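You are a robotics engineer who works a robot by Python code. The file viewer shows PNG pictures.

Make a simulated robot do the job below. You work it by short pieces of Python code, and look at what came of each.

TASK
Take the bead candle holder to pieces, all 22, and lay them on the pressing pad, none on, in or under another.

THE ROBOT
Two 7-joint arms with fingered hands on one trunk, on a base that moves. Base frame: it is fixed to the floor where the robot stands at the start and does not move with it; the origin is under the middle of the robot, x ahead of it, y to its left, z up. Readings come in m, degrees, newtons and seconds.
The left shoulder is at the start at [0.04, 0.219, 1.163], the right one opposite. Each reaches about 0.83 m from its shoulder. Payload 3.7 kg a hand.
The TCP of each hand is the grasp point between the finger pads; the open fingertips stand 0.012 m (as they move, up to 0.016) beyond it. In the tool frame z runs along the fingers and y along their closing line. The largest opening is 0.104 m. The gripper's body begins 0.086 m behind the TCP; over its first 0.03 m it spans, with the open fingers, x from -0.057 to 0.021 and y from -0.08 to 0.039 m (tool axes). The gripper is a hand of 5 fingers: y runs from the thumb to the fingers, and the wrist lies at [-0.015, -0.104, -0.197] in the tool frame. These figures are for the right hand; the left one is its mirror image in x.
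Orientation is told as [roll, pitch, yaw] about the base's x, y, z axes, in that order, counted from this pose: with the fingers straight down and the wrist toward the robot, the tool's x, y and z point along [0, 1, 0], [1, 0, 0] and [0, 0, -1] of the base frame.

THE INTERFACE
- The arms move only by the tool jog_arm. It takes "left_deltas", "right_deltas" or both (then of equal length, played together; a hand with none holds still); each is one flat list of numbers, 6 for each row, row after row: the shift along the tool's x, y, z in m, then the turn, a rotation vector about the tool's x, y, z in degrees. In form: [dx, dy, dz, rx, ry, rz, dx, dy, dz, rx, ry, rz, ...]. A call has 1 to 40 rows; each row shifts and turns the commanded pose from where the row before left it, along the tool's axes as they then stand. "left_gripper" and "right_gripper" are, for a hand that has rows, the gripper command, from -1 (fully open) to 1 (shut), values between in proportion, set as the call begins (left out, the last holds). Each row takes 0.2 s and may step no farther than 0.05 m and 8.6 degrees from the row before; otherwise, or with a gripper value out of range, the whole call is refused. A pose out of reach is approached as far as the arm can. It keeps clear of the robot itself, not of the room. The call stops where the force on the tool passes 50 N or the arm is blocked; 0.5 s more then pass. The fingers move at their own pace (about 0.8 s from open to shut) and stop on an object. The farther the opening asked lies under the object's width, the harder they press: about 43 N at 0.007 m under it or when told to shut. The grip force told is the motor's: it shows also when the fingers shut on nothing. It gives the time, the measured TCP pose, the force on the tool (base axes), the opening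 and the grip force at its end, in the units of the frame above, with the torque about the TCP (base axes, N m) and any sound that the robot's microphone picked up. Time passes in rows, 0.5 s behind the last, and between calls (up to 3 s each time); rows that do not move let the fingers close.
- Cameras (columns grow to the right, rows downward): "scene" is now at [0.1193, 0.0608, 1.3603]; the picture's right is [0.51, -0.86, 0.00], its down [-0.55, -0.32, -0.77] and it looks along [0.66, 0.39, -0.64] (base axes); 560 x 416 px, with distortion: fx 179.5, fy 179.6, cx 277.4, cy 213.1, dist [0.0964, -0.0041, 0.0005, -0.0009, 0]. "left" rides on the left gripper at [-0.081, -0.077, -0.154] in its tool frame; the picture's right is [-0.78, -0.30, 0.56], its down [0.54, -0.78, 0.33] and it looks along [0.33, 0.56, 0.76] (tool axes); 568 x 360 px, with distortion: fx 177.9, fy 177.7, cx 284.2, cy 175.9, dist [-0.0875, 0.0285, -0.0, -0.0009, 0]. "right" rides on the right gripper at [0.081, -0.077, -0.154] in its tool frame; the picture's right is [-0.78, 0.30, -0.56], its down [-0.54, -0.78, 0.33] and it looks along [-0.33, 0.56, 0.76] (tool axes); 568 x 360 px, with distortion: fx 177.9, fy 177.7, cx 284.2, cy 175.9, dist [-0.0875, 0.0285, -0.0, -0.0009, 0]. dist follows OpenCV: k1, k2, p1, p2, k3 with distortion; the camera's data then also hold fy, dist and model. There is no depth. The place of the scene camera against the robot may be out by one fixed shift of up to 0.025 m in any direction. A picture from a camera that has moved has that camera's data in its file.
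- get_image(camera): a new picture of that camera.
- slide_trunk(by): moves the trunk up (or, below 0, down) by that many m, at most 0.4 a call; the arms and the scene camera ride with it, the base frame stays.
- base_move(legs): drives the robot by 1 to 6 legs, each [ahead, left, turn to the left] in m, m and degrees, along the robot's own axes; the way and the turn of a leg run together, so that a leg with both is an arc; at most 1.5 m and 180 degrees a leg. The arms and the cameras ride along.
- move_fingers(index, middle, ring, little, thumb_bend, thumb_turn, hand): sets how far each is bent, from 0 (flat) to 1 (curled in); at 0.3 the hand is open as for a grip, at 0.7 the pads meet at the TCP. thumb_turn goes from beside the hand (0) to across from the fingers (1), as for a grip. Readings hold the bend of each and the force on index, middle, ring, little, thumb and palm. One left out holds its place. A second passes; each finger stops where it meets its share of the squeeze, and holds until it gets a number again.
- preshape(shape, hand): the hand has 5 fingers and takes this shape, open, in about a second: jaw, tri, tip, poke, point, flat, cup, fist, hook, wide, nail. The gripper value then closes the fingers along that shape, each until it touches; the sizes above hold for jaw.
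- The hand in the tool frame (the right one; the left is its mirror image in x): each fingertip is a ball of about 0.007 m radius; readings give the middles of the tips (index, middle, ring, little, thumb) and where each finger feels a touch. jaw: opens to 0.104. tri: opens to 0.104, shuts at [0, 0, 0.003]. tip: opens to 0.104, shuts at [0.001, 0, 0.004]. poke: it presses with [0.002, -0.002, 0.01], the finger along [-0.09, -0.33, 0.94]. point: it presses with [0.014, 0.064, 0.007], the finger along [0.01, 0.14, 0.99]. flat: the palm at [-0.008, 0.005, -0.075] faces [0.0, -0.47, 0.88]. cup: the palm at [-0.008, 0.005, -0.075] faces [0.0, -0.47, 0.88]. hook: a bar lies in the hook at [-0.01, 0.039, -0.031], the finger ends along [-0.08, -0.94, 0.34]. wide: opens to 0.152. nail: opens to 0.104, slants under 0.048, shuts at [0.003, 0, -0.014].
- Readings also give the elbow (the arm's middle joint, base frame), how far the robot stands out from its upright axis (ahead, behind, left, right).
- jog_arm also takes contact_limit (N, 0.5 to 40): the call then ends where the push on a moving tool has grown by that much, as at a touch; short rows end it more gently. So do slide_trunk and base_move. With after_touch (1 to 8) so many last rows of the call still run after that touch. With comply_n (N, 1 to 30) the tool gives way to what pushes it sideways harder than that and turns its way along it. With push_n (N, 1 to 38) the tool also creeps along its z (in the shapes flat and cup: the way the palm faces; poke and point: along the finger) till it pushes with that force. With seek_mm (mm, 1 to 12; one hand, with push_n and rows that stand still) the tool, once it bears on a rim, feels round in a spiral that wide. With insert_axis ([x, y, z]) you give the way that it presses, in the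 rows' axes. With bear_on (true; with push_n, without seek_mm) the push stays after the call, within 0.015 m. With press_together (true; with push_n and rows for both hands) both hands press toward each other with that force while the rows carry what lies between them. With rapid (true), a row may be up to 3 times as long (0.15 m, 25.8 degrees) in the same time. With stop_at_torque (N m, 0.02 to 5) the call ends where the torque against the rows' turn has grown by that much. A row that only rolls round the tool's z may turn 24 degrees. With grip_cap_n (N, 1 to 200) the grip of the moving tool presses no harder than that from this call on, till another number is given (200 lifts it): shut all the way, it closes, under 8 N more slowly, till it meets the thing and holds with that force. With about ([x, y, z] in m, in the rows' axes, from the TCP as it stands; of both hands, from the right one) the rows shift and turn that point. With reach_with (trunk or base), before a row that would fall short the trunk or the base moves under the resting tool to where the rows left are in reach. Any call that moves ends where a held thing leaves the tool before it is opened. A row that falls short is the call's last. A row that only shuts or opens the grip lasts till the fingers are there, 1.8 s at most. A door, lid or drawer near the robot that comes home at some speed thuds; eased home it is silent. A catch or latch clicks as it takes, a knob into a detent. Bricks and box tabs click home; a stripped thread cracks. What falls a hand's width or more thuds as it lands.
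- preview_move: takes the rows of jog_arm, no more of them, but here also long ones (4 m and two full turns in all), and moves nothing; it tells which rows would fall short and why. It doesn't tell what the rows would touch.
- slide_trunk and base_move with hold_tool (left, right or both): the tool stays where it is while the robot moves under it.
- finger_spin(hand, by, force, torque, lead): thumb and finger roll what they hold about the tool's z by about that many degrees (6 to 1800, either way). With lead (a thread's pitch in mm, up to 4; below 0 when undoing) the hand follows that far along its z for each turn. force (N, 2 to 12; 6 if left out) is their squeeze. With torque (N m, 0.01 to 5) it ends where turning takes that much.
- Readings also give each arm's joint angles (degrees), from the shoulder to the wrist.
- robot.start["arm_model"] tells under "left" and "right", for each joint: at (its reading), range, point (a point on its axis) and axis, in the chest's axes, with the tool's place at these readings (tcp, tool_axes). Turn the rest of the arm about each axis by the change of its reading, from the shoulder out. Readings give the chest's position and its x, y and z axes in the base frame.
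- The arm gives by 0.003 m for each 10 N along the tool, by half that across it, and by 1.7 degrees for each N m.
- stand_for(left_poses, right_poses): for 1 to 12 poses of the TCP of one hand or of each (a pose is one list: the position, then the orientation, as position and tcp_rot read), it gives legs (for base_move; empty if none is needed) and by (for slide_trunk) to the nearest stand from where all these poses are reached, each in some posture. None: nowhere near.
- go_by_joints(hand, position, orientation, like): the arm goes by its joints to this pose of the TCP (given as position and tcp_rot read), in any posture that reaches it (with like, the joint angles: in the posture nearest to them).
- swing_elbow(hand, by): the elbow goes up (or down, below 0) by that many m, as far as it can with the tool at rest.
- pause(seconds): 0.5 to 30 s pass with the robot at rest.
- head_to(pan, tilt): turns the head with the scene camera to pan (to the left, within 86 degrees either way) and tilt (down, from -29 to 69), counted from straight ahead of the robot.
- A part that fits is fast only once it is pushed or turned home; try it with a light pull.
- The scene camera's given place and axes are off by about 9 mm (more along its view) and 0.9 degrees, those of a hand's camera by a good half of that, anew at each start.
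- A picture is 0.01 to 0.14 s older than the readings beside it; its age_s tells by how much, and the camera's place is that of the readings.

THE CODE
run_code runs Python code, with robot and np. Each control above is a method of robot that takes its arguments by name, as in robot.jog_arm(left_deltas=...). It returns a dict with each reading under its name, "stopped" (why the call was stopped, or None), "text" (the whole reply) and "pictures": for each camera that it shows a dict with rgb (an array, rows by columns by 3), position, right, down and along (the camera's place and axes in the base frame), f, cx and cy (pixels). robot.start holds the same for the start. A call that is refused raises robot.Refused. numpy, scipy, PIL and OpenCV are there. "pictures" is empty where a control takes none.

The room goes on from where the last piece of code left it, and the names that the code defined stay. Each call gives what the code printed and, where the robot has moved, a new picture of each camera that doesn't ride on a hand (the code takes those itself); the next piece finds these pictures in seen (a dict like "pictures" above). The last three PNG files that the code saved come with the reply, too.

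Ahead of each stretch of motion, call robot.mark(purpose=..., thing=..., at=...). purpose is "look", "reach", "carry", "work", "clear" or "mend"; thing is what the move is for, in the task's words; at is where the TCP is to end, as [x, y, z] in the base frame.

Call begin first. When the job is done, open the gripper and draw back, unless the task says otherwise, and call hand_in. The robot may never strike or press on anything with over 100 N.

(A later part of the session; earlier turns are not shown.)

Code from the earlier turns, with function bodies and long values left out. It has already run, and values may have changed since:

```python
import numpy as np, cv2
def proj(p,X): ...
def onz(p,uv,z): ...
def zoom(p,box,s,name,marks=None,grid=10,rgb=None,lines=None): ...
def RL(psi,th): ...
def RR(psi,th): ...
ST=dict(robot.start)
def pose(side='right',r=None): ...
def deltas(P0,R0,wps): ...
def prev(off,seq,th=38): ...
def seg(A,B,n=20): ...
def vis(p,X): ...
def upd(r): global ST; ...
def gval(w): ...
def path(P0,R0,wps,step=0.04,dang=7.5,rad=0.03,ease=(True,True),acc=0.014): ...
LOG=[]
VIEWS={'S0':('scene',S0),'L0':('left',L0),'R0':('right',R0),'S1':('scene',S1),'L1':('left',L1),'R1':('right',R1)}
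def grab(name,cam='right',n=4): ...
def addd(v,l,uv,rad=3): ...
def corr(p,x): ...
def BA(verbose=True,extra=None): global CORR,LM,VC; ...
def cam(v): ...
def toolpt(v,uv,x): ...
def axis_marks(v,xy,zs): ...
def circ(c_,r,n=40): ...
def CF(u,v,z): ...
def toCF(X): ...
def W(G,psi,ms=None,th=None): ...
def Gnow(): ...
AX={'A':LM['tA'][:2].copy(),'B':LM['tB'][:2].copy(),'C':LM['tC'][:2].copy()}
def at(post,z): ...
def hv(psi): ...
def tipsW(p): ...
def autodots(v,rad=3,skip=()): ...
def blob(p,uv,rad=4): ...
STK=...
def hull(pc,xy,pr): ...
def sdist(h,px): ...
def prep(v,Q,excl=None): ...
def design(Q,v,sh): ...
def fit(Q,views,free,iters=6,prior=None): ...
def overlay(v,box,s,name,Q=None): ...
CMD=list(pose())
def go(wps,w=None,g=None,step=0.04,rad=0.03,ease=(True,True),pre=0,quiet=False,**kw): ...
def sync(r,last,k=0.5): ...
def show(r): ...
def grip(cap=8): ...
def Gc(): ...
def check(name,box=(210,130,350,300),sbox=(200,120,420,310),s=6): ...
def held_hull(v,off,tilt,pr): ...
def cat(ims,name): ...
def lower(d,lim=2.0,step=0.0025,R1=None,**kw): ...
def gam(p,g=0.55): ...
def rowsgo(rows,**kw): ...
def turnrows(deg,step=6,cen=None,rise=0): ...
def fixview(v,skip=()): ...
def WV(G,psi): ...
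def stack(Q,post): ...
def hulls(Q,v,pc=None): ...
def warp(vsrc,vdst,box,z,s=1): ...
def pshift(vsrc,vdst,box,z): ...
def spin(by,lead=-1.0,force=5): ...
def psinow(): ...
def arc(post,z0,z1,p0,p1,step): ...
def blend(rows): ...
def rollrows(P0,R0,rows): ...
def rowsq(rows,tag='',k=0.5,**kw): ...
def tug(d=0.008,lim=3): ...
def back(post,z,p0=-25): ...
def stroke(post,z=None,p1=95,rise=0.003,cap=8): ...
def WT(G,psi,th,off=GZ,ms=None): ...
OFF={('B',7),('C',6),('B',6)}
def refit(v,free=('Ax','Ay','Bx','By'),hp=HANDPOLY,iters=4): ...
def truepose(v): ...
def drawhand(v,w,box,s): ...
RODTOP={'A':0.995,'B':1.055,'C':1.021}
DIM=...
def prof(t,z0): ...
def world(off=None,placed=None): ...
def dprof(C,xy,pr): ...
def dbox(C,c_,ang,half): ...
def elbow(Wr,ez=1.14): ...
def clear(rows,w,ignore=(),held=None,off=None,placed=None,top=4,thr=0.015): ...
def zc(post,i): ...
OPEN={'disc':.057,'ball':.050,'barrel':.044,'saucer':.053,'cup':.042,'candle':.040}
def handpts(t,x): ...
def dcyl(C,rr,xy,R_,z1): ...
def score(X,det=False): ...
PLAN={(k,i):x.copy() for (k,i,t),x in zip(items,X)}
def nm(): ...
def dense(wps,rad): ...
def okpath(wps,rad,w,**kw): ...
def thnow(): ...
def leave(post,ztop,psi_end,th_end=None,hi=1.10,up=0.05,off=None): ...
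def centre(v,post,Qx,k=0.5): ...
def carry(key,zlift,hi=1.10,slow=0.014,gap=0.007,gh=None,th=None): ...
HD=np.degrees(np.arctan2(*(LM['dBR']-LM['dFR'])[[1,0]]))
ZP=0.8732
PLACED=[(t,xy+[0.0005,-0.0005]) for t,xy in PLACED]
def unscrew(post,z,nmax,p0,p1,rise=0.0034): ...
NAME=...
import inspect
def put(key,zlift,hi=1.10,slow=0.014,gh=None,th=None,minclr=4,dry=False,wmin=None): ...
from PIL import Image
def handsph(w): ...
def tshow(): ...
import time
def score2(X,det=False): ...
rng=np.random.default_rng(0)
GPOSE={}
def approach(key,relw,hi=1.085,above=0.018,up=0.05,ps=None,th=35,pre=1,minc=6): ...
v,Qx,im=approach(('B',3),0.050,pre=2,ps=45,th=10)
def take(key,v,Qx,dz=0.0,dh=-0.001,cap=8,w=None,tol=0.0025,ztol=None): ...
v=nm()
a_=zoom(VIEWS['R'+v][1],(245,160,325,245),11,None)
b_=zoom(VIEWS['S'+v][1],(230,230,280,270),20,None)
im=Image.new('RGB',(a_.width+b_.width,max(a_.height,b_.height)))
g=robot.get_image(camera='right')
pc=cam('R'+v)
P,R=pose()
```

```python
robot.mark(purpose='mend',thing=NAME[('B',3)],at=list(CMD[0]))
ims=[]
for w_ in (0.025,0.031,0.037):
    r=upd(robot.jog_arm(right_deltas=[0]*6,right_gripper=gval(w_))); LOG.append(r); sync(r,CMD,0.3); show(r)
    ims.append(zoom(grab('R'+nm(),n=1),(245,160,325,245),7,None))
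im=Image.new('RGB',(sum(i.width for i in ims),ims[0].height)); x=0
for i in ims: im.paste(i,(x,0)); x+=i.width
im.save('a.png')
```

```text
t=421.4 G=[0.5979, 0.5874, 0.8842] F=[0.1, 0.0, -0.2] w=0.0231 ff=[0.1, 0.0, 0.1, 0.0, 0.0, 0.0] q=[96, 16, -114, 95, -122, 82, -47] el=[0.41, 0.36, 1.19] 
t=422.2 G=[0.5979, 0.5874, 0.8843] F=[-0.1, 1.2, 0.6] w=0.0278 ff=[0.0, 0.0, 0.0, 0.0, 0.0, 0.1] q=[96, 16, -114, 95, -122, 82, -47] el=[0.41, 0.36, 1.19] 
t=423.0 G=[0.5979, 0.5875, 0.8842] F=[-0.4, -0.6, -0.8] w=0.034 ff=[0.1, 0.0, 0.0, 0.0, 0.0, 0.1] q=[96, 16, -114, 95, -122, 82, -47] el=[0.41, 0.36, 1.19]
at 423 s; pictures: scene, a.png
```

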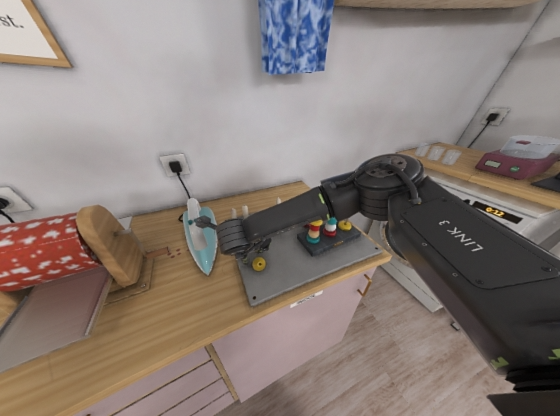

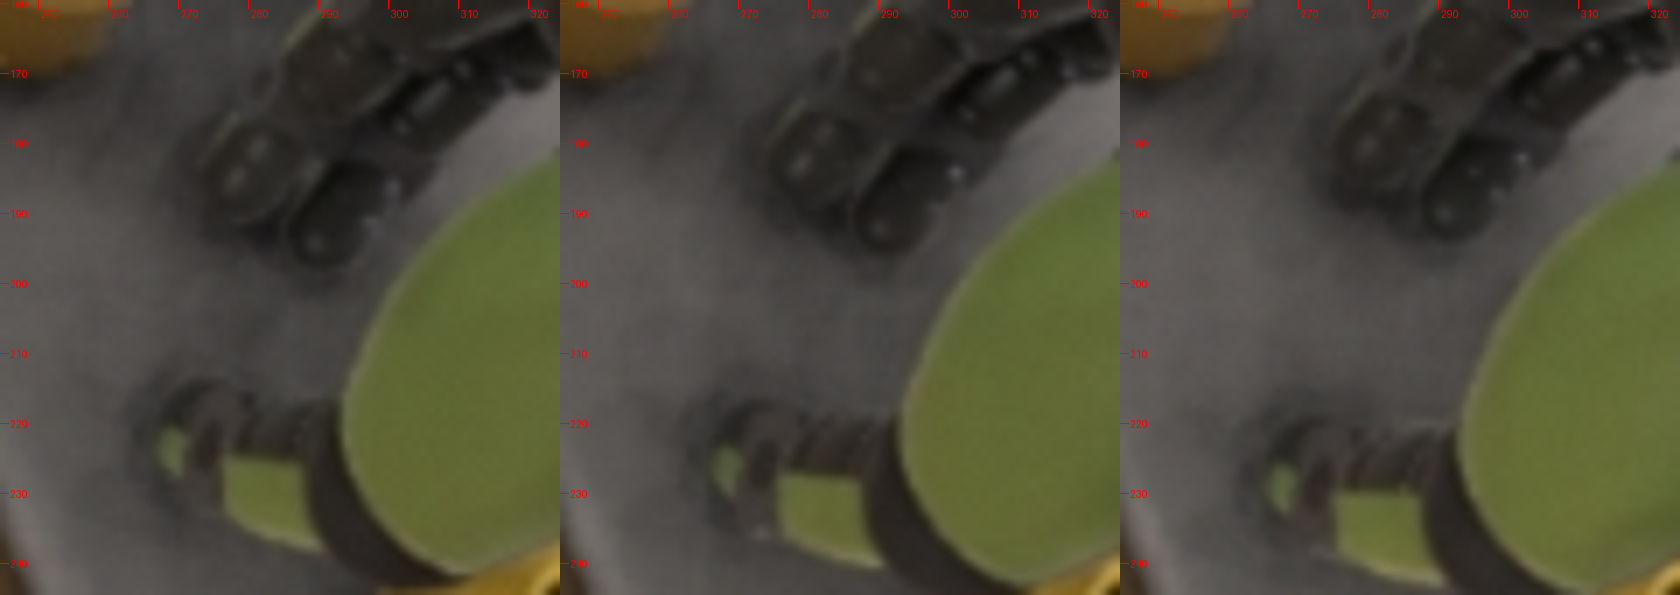

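```python
v=nm(); check(v,box=(200,130,420,330),s=4).save('a.png')
s='S'+v; print(fixview(s)); pc=cam(s); rgb=VIEWS[s][1]['rgb'].astype(float)
sub=rgb[254:276,248:272]; m=np.clip((sub[...,0]-sub[...,2]-15)/50,0,1); yy,xx=np.mgrid[254:276,248:272]
uv=np.array([(m*xx).sum()/m.sum(),(m*yy).sum()/m.sum()]); Py=onz(pc,uv,ZP+0.015); print(uv,m.sum(),Py,toCF(Py))
P,R=pose(); print('in tool',R.T@(Py-P))
```

```text
(['dFR', 'dFL'], array([-0.1,  0.1, -0. ]))
[258.67266881 263.65800643] 155.5 [0.55063396 0.56951038 0.8882    ] [0.084326   0.38755987 0.8882    ]
in tool [-0.0444434  -0.02390042 -0.00913981]
at 423 s; pictures: a.png
```

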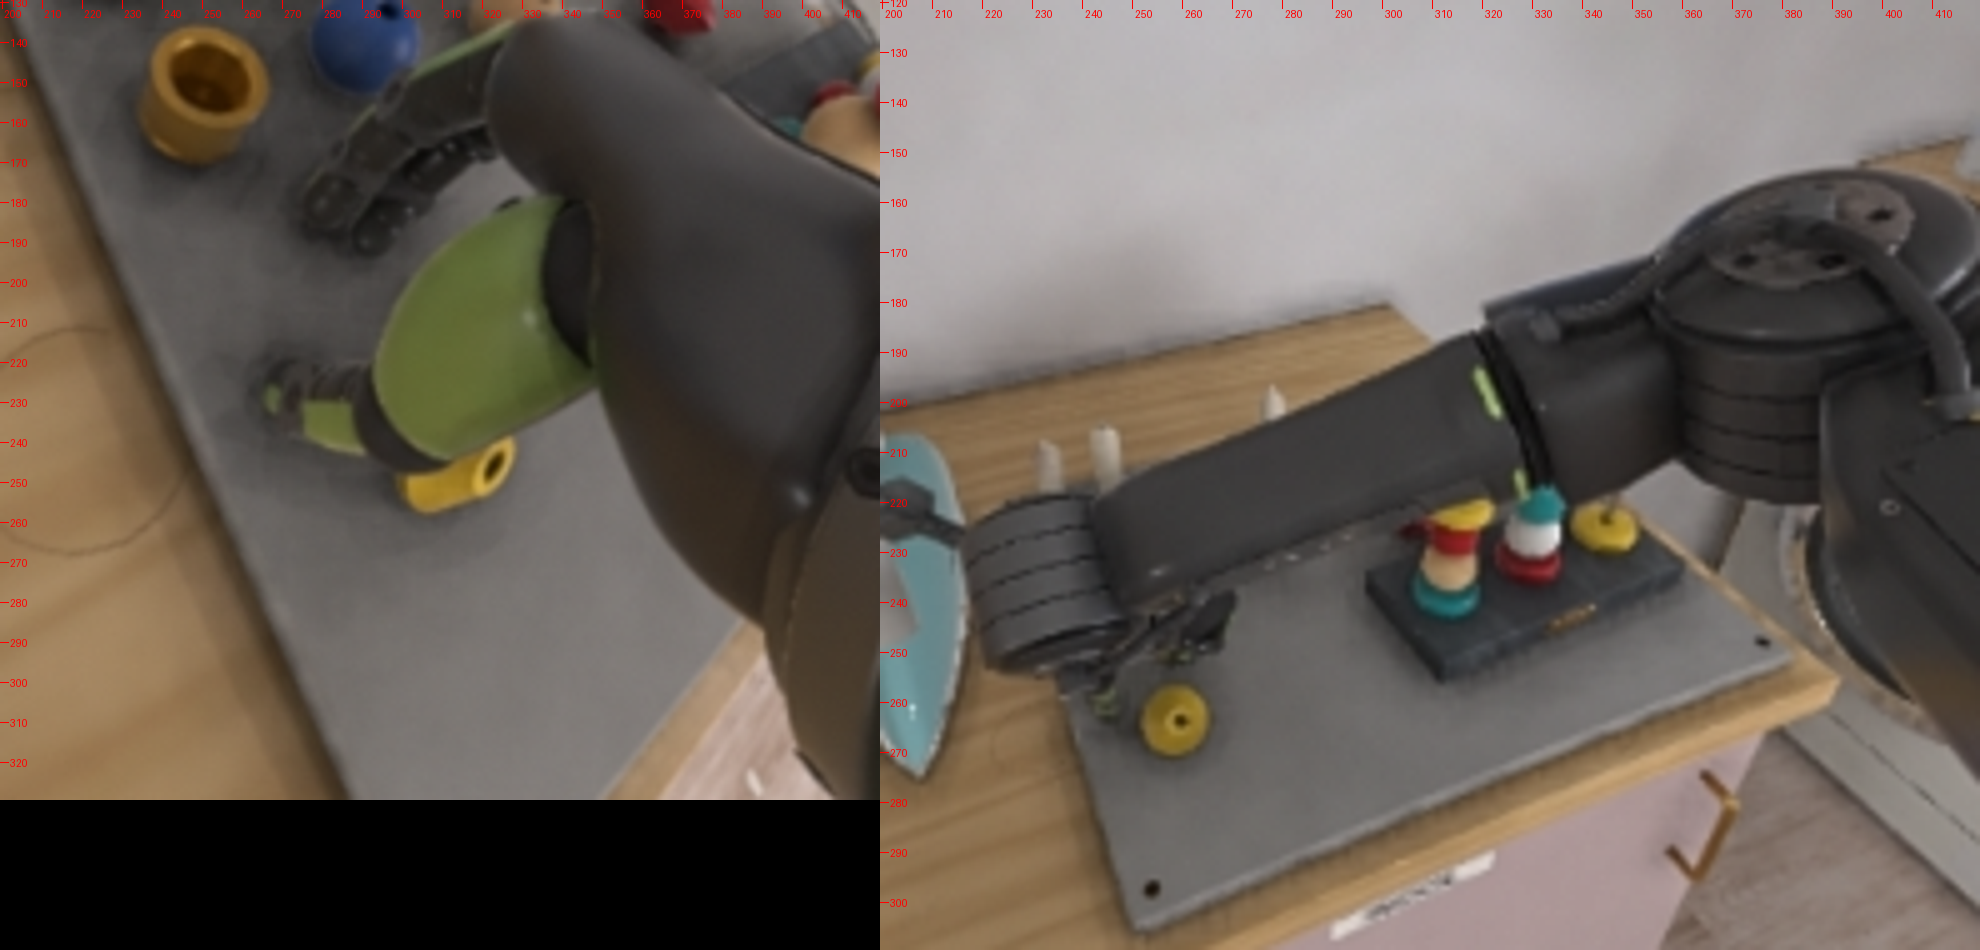

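```python
PLACED[-1]=('saucer',Py[:2].copy()); DIM['saucer']=(0.0205,0.031)
ORDER=[(('B',2),'tri',35),(('B',1),'tri',35),(('A',4),'tri',0),(('A',3),'tri',0),(('A',2),'tri',35),(('A',1),'tri',35),(('C',0),'tip',35),(('B',0),'tip',35),(('A',0),'tip',35)]
src=inspect.getsource(score2).replace('.018 if j<2 else .005','.018 if j<0 else .005').replace('if j<5 else','if j<3 else').replace('if j<8 else','if j<6 else')
exec(src)
inits=[[[.014,.41,20],[.14,.335,40],[.138,.413,60],[.12,.28,50],[.012,.342,39],[.073,.32,35],[.03,.265,30],[.021,.107,15],[.022,.022,24]],
       [[.014,.41,20],[.14,.335,40],[.138,.413,60],[.08,.325,50],[.014,.35,39],[.11,.275,35],[.03,.265,30],[.021,.107,15],[.022,.022,24]],
       [[.014,.41,20],[.14,.335,40],[.138,.413,60],[.12,.275,50],[.014,.35,39],[.06,.30,35],[.02,.19,20],[.021,.107,15],[.022,.022,24]]]
res=[]
for X in inits:
    X=np.array(X,float); s0=score2(X); t0=time.time()
    while time.time()-t0<18:
        Y=X.copy(); j=rng.integers(len(X)); sc=rng.choice([1,0.4,3]); Y[j]+=rng.normal(size=3)*[.003,.003,5]*sc
        s_=score2(Y)
        if s_<s0: X,s0=Y,s_
    res.append((s0,X)); print(s0)
    for d in score2(X,True): print('  ',d)
```

```text
0.8321151498338087
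   (('B', 2), 'barrel', [0.02, 0.41, 10.428], 20, 32, 20)
   (('B', 1), 'ball', [0.151, 0.334, 5.17], 16, 20, 63)
   (('A', 4), 'cup', [0.133, 0.411, 45.024], 12, 18, 17)
   (('A', 3), 'disc', [0.12, 0.284, 45.498], 14, 18, 111)
   (('A', 2), 'barrel', [0.012, 0.34, 33.384], 27, 40, 11)
   (('A', 1), 'ball', [0.064, 0.31, 5.047], 11, 20, 31)
   (('C', 0), 'disc', [0.023, 0.252, 6.413], 17, 24, 15)
   (('B', 0), 'disc', [0.02, 0.108, 15.074], 22, 18, 12)
   (('A', 0), 'disc', [0.023, 0.023, 22.781], 24, 21, 14)
0.8531937392137181
   (('B', 2), 'barrel', [0.02, 0.412, 10.717], 21, 34, 17)
   (('B', 1), 'ball', [0.152, 0.337, 5.268], 16, 18, 59)
   (('A', 4), 'cup', [0.131, 0.414, 45.148], 12, 18, 15)
   (('A', 3), 'disc', [0.066, 0.323, 53.532], 26, 24, 58)
   (('A', 2), 'barrel', [0.012, 0.342, 5.635], 15, 20, 11)
   (('A', 1), 'ball', [0.117, 0.287, 5.035], 12, 22, 84)
   (('C', 0), 'disc', [0.024, 0.258, 5.68], 17, 28, 15)
   (('B', 0), 'disc', [0.021, 0.108, 15.644], 22, 18, 12)
   (('A', 0), 'disc', [0.022, 0.022, 23.722], 24, 21, 14)
0.7830517082034979
   (('B', 2), 'barrel', [0.017, 0.413, 15.172], 21, 36, 16)
   (('B', 1), 'ball', [0.151, 0.331, 5.884], 16, 21, 66)
   (('A', 4), 'cup', [0.133, 0.41, 45.185], 12, 18, 18)
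   (('A', 3), 'disc', [0.107, 0.288, 49.159], 18, 20, 99)
   (('A', 2), 'barrel', [0.021, 0.354, 41.792], 16, 29, 21)
   (('A', 1), 'ball', [0.047, 0.281, 11.343], 16, 20, 14)
   (('C', 0), 'disc', [0.018, 0.187, 11.46], 22, 16, 10)
   (('B', 0), 'disc', [0.021, 0.103, 17.794], 21, 18, 12)
   (('A', 0), 'disc', [0.022, 0.022, 24.0], 19, 22, 13)
at 423 s; pictures: none, as the robot has not moved
```

```python
for (key,sh,th),x in zip(ORDER,res[1][1]): PLAN[key]=x.copy()
off=set(OFF)
for key,w_ in [(('B',2),0.039),(('B',1),0.045)]:
    k,i=key; t=STK[k][i]; out=[]
    for ps in (10,16,22,28,34,40):
      for th in (22,28,35):
        rows=[W(at(k,z),ps,th=th) for z in np.linspace(zc(k,i)-0.002,RODTOP[k]+0.02,14)]
        c_=clear(rows,w_,ignore=(f'{k}{i}{t}','base','B0disc','C0disc'),off=off,top=2,thr=0.03); out.append((c_[0][0],ps,th,c_))
    for o in sorted(out,reverse=True)[:6]: print(key,o)
    off.add(key)
```

```text
('B', 2) (13, 22, 35, [(13, 'B1ball', 'middle'), (13, 'rodC', 'middle')])
('B', 2) (13, 22, 28, [(13, 'rodC', 'middle'), (13, 'B1ball', 'middle')])
('B', 2) (13, 16, 35, [(13, 'B1ball', 'middle'), (13, 'A3disc', 'thumb')])
('B', 2) (12, 16, 28, [(12, 'A3disc', 'thumb'), (13, 'B1ball', 'middle')])
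('B', 2) (10, 28, 35, [(10, 'rodC', 'middle'), (13, 'B1ball', 'middle')])
('B', 2) (10, 28, 28, [(10, 'rodC', 'middle'), (13, 'B1ball', 'middle')])
('B', 1) (12, 22, 35, [(12, 'rodC', 'middle'), (13, 'A3disc', 'thumb')])
('B', 1) (11, 22, 28, [(11, 'rodC', 'middle'), (12, 'A3disc', 'thumb')])
('B', 1) (11, 16, 35, [(11, 'A3disc', 'thumb'), (15, 'rodC', 'index')])
('B', 1) (10, 16, 28, [(10, 'A3disc', 'thumb'), (15, 'A1ball', 'thumb')])
('B', 1) (9, 40, 22, [(9, 'rodC', 'middle'), (9, 'rodB', 'palm')])
('B', 1) (9, 34, 22, [(9, 'rodB', 'palm'), (9, 'rodC', 'middle')])
at 423 s; pictures: none, as the robot has not moved
```

```python
v,Qx,im=approach(('B',2),0.040,pre=0,ps=21,th=33); im.save('a.png'); print(ST['right_fingertips'])
```

```text
clear []
rows 14 err mm [ 1.2  0.3 -1.3] deg [ 0.2 -0.1  0.5] t=426.9 G=[0.5992, 0.3014, 1.0717] F=[0.0, 0.3, 0.0] w=0.0377 ff=[0.1, 0.1, 0.0, 0.0, 0.0, 0.0] q=[115, 68, -106, 115, -125, 79, -56] el=[0.23, 0.14, 1.22] 
   rods moved mm {'A': [-0.7, 0.5], 'B': [-1.0, 0.4], 'C': [-0.8, 0.4]}
[[0.0091, 0.0277, 0.004], [-0.0085, 0.0273, 0.0042], [-0.0244, -0.0075, -0.0565], [-0.0357, -0.0084, -0.062], [0.0002, -0.0279, 0.003]]
at 427 s; pictures: scene, a.png
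```

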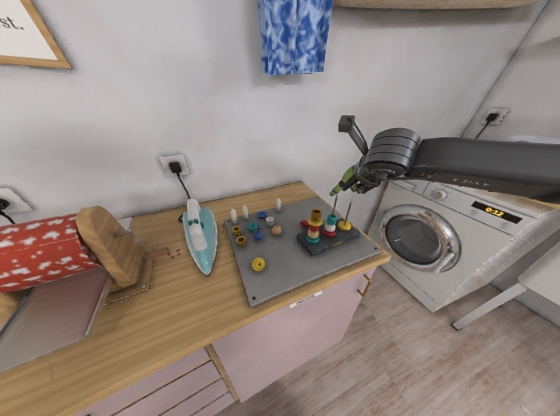

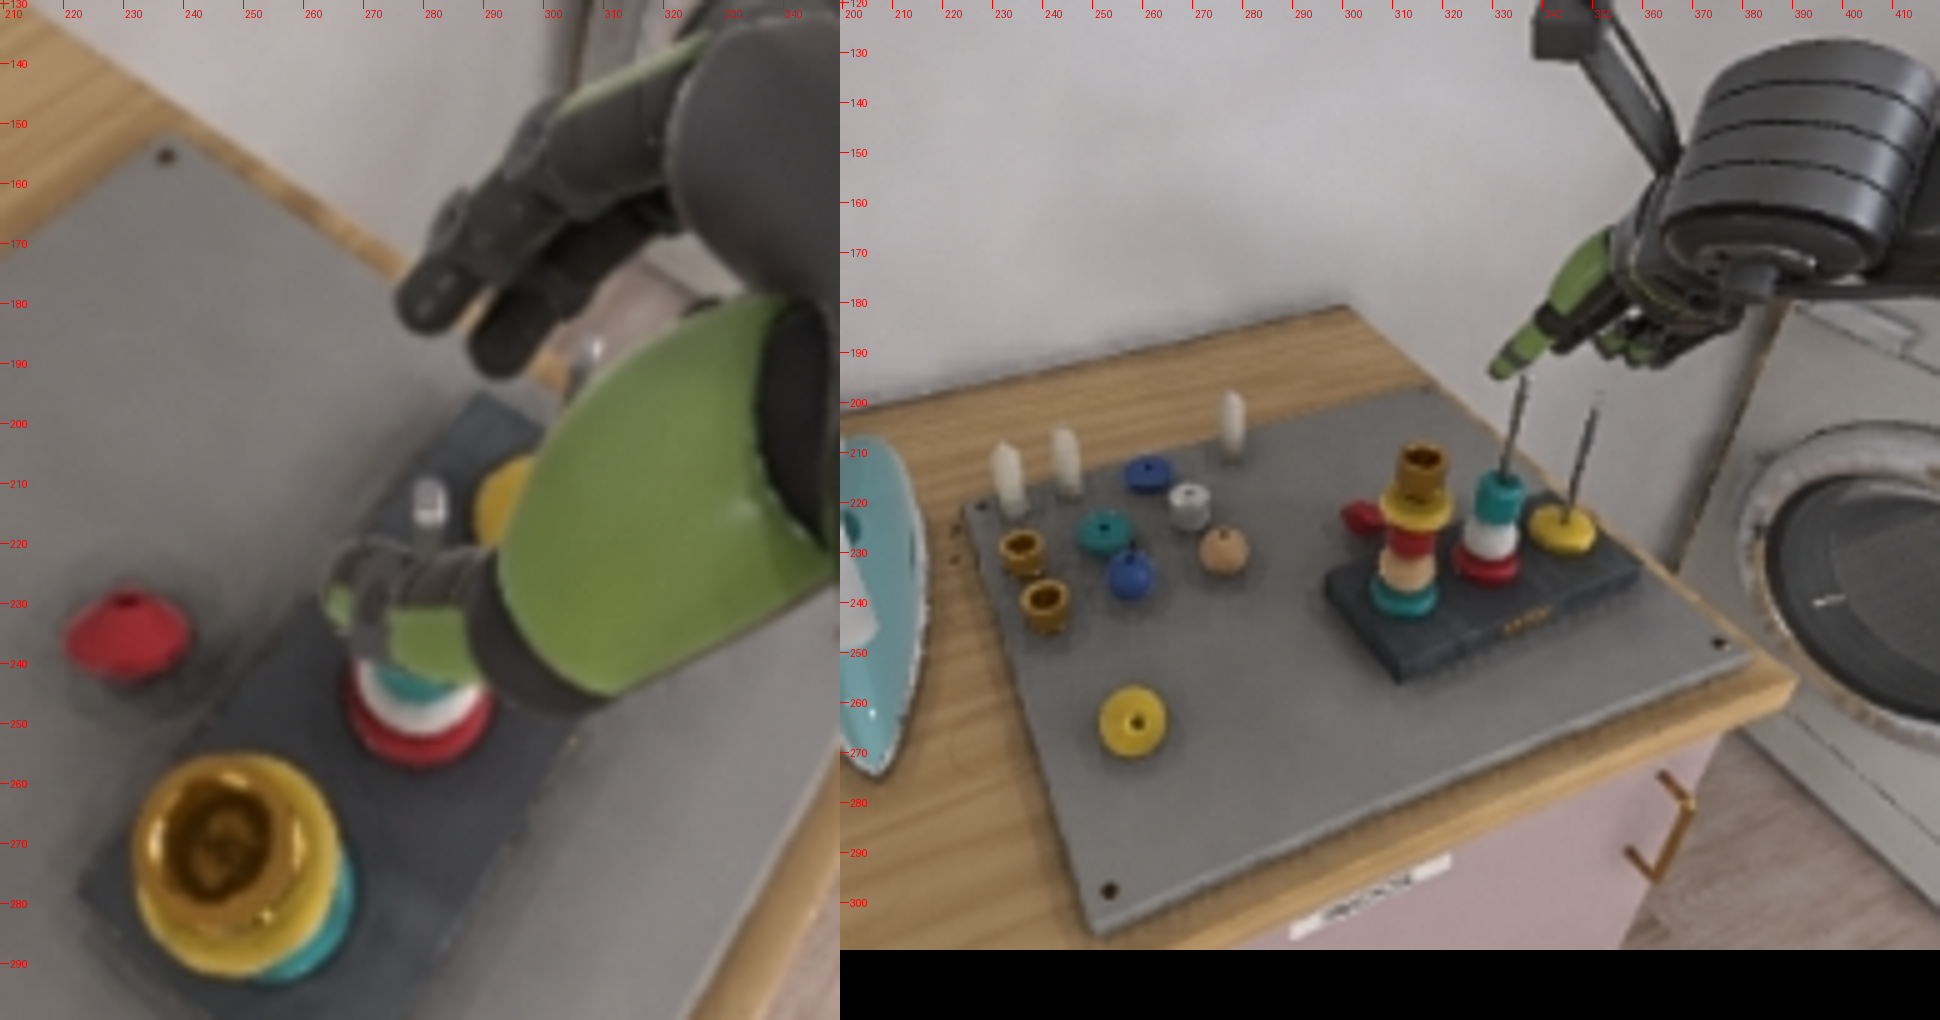

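```python
take(('B',2),v,Qx,dz=0.001,w=0.040).save('a.png')
ff=ST['right_finger forces']; assert min(ff[0],ff[1],ff[4])>0.8 and 0.018<ST['right_width']<0.026
wps,rad,T=put(('B',2),1.105,hi=1.10,gh=0.016,dry=True)
pv=robot.preview_move(right_deltas=deltas(CMD[0],CMD[1],[w_[:2] for w_ in wps])); print(pv['text'][:300]); assert 'every row is in reach' in pv['text']
r=put(('B',2),1.105,hi=1.10,gh=0.016); tshow()
check(nm()).save('b.png')
```

```text
piece from pinch mm [-1.8  0.1] aim-axis [-0.6  0.1]
rows 6 err mm [-1.2 -1.   0. ] deg [-0.  -0.4 -0.1] t=428.5 G=[0.5953, 0.2998, 0.9622] F=[0.2, 0.0, -0.6] w=0.0377 ff=[0.0, 0.1, 0.0, 0.1, 0.0, 0.0] q=[104, 68, -115, 117, -140, 71, -43] el=[0.23, 0.14, 1.18] 
t=430.0 G=[0.5973, 0.3003, 0.9624] F=[-0.7, 1.3, 0.6] w=0.0219 ff=[3.5, 3.4, 0.0, 0.1, 8.0, 0.1] q=[104, 68, -114, 117, -140, 71, -43] el=[0.23, 0.14, 1.18] 
   tips [0.0085, 0.0175, 0.0045] [0.0001, -0.0203, 0.0024]
   off aim mm [ 0.8 -0.5  0.2] zt -0.8
    index tip [ 8.5 17.5  4.5] touch [ 5.9 14.1  2.7] F 3.5
    middle tip [-9.  18.7  3.5] touch [-7.7 14.4  5. ] F 3.4
    thumb tip [  0.1 -20.3   2.4] touch [ -0.3 -13.8   3.5] F 8.0
   clear [(-16, 'rodB', 'held')]
23
every row is in reach
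right fingertips at the last pose, as now bent (base frame): [[0.497, 0.571, 0.901], [0.483, 0.566, 0.891], [0.43, 0.577, 0.936], [0.418, 0.574, 0.935], [0.479, 0.606, 0.897]]
   clear [(-16, 'rodB', 'held')]
rows 23 err mm [-0.4  1.5  0.2] deg [-0.   0.1  0.3] t=435.7 G=[0.4835, 0.5891, 0.8964] F=[-0.4, -0.1, -0.5] w=0.0216 ff=[4.0, 3.5, 0.0, 0.0, 7.2, 0.0] q=[103, 4, -124, 120, -116, 98, 23] el=[0.41, 0.42, 1.22] 
STOP: stopped in row 6 (right hand): the force on the tool changed by as much as was asked; the commanded pose now l t=437.3 G=[0.4842, 0.5877, 0.889] F=[-0.1, -0.7, 1.1] w=0.0222 ff=[4.2, 4.3, 0.0, 0.0, 7.8, 0.1] q=[102, 4, -124, 119, -117, 98, 23] el=[0.41, 0.42, 1.22] 
   placed at [0.02   0.4122 0.889 ] h 0.0158
    index tip [ 8.5 17.5  4.5] touch [ 6.  14.2  3.1] F 4.2
    middle tip [-8.5 17.9  3.8] touch [-6.1 14.2  5.6] F 4.3
    thumb tip [  0.7 -20.6   3. ] touch [ -0.2 -14.3   2.3] F 7.8
at 437 s; pictures: scene, a.png, b.png
```

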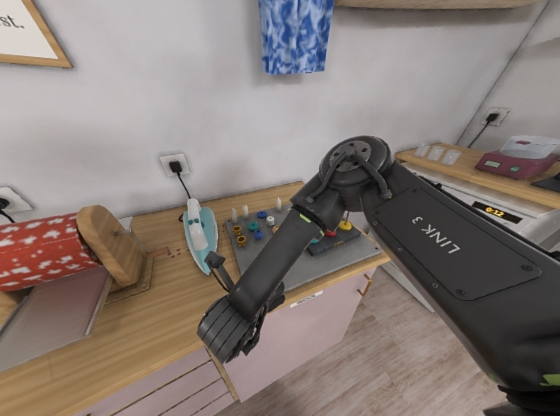

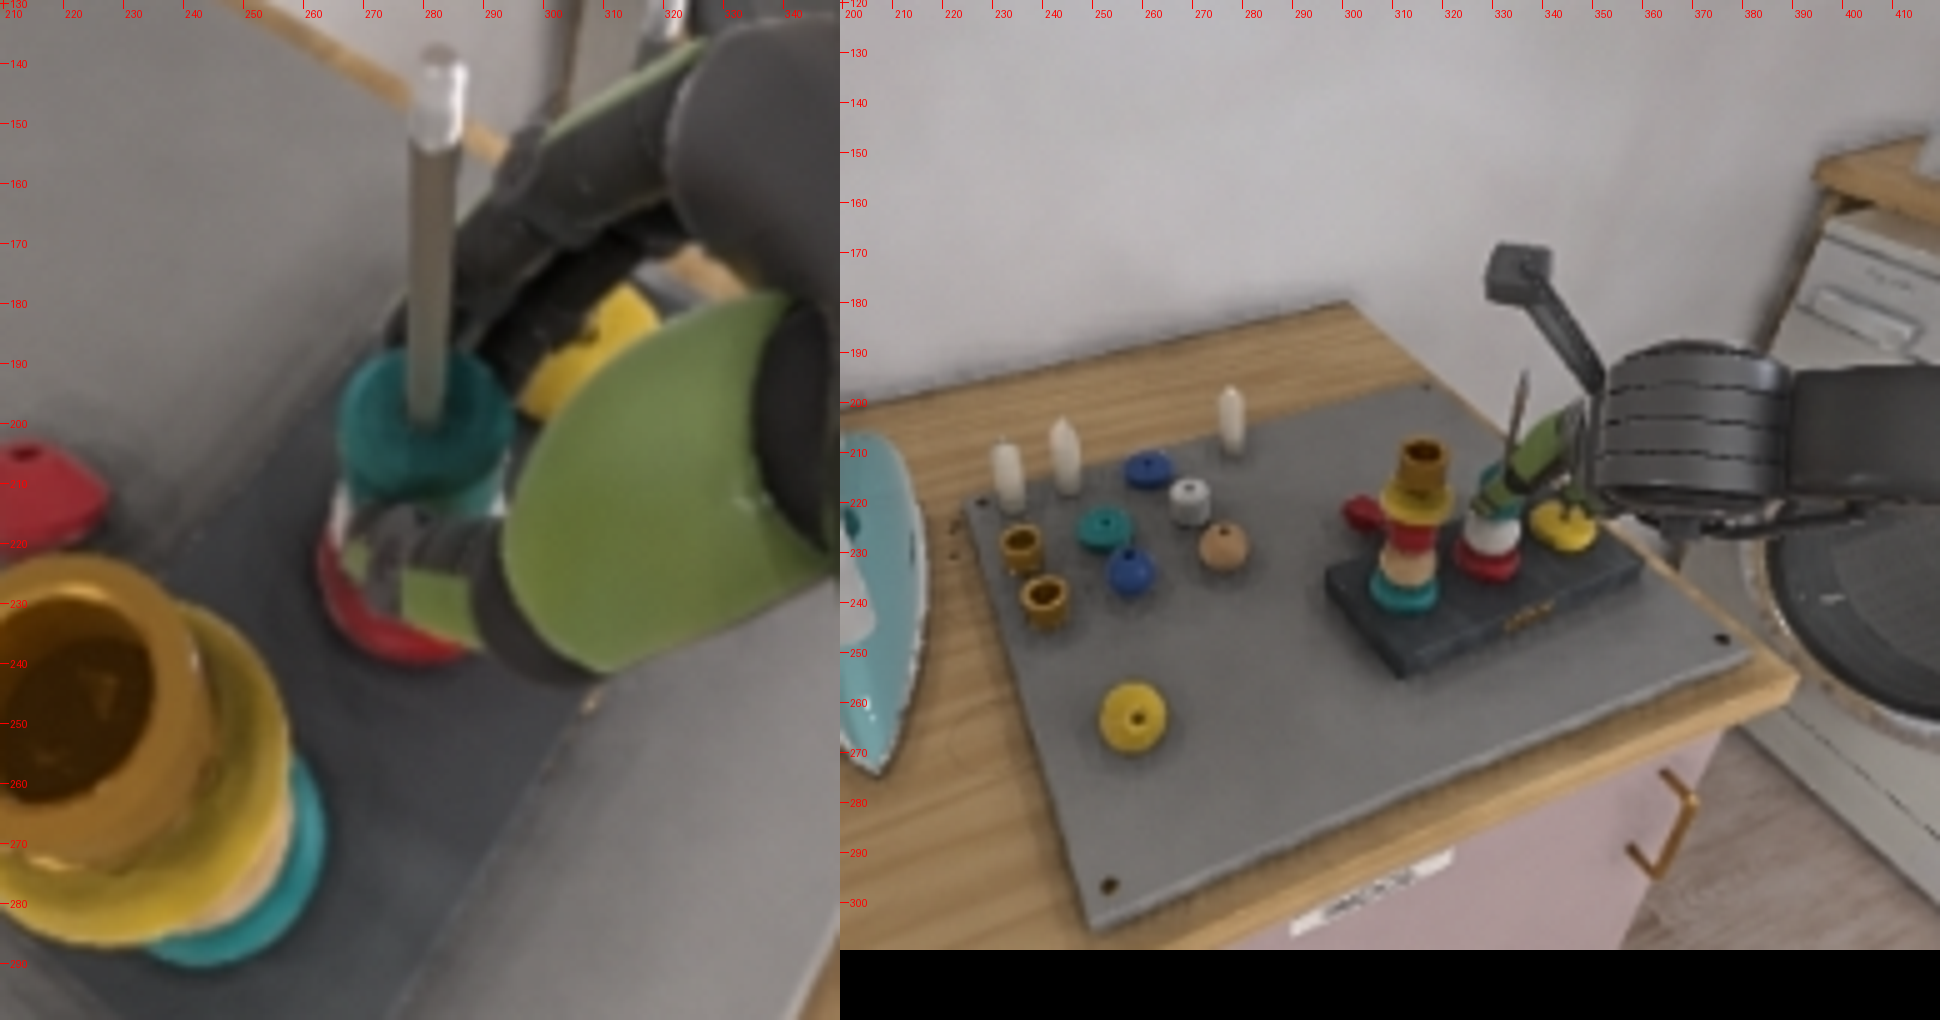

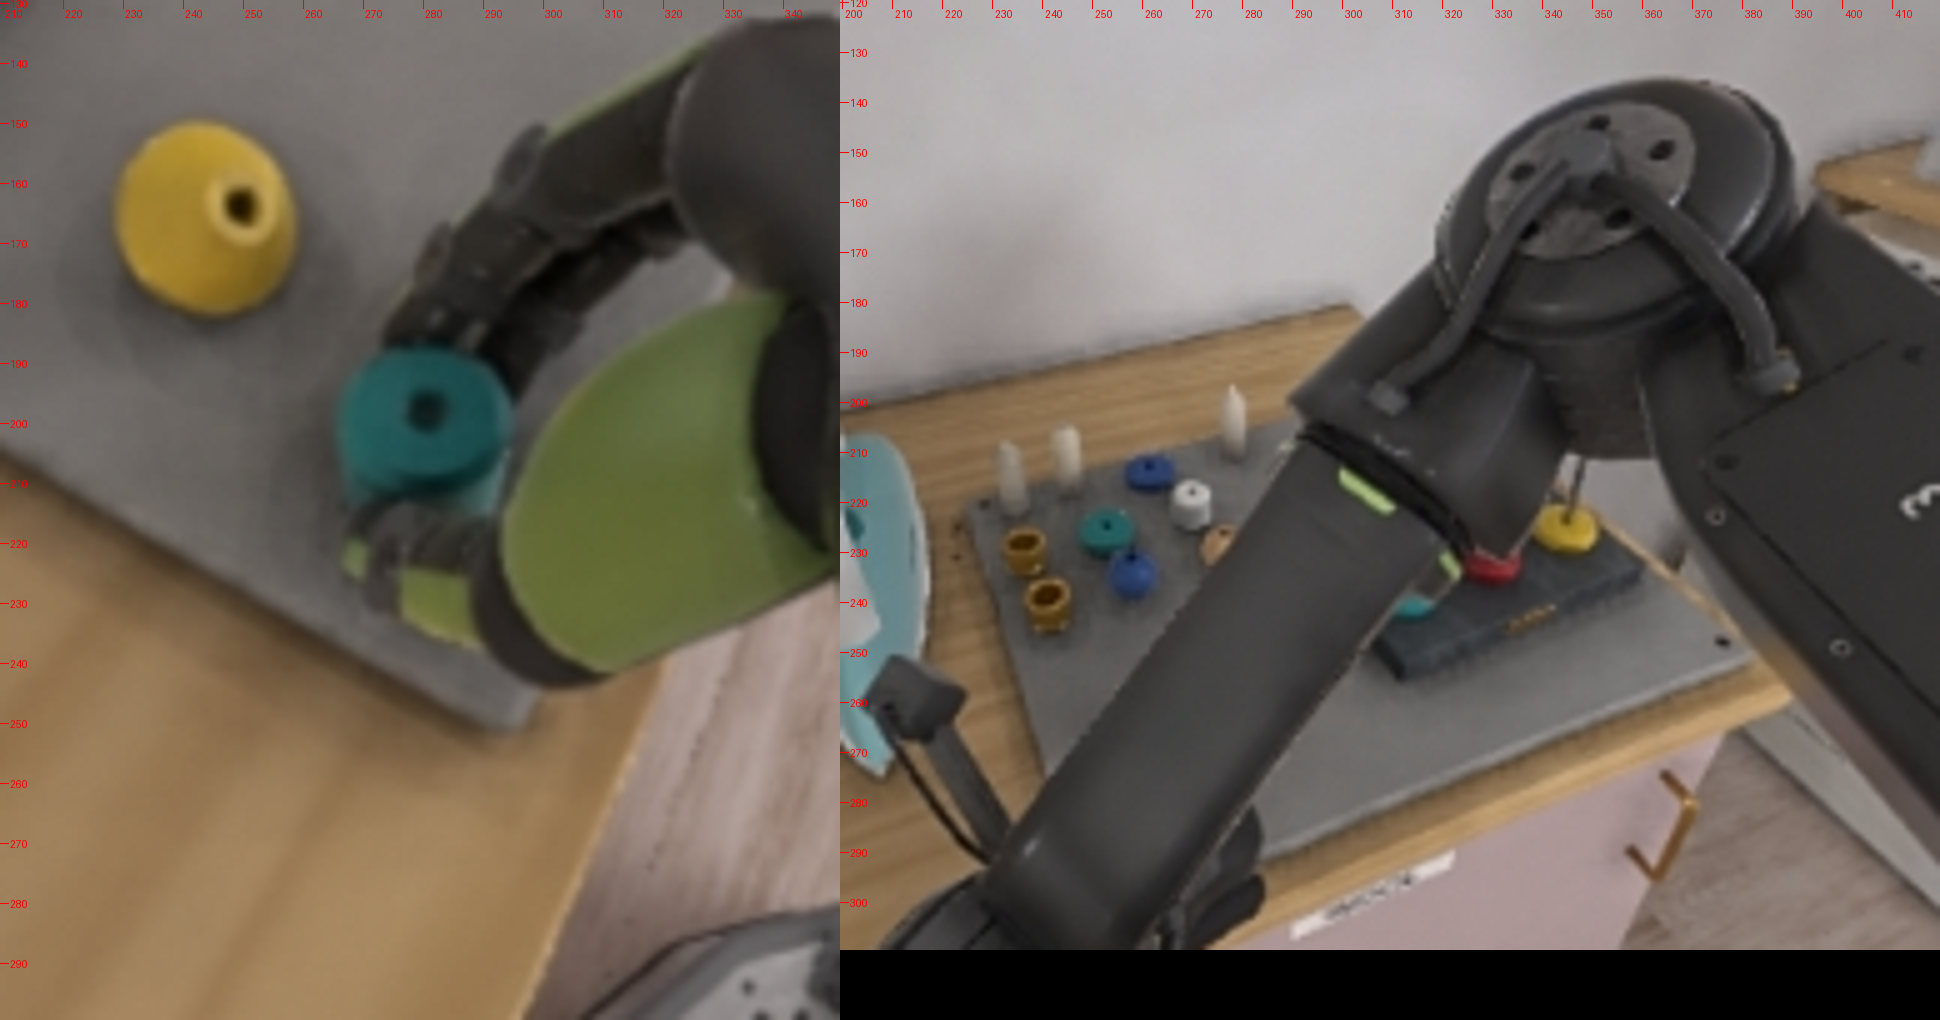

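```python
v,Qx,im=approach(('B',1),0.043,pre=1,ps=21,th=33); im.save('a.png')
assert max(abs(Qx['Bx']-AX['B'][0]),abs(Qx['By']-AX['B'][1]))<0.0025
take(('B',1),v,Qx,dz=-0.0005,w=0.047).save('b.png')
```

```text
clear []
rows 15 err mm [-0.8 -1.3  0. ] deg [ 0.2  0.3 -0.3] t=442.2 G=[0.5972, 0.2998, 1.073] F=[0.5, -0.6, -1.2] w=0.0426 ff=[0.0, 0.0, 0.0, 0.0, 0.1, 0.1] q=[128, 66, -122, 115, -122, 75, -52] el=[0.22, 0.15, 1.24] 
   rods moved mm {'A': [-0.4, 0.1], 'B': [-0.8, 0.2], 'C': [-0.5, 0.2]}
   piece from pinch mm [-0.1  1.2] aim-axis [-0.2  0.3]
rows 7 err mm [-2.  -0.6 -0.2] deg [-0.  -0.2 -0.3] t=444.0 G=[0.5948, 0.3003, 0.9283] F=[0.3, 0.3, -0.3] w=0.0464 ff=[0.0, 0.0, 0.0, 0.0, 0.1, 0.0] q=[106, 65, -124, 116, -145, 66, -35] el=[0.25, 0.15, 1.19] 
t=445.3 G=[0.5965, 0.3007, 0.9284] F=[-0.5, -0.7, 1.5] w=0.0258 ff=[3.3, 1.6, 0.0, 0.2, 5.2, 0.1] q=[106, 66, -124, 116, -145, 67, -35] el=[0.25, 0.15, 1.19] 
   tips [0.0095, 0.0217, 0.0049] [0.0002, -0.0226, 0.0025]
   off aim mm [-0.3 -0.2 -0.1] zt -0.0
    index tip [ 9.5 21.7  4.9] touch [ 7.3 15.8  5.4] F 3.3
    middle tip [-8.5 20.2  4.4] touch [-6.  14.5  5.5] F 1.6
    thumb tip [  0.2 -22.6   2.5] touch [  0.1 -16.9   3.9] F 5.2
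at 445 s; pictures: scene, a.png, b.png
```

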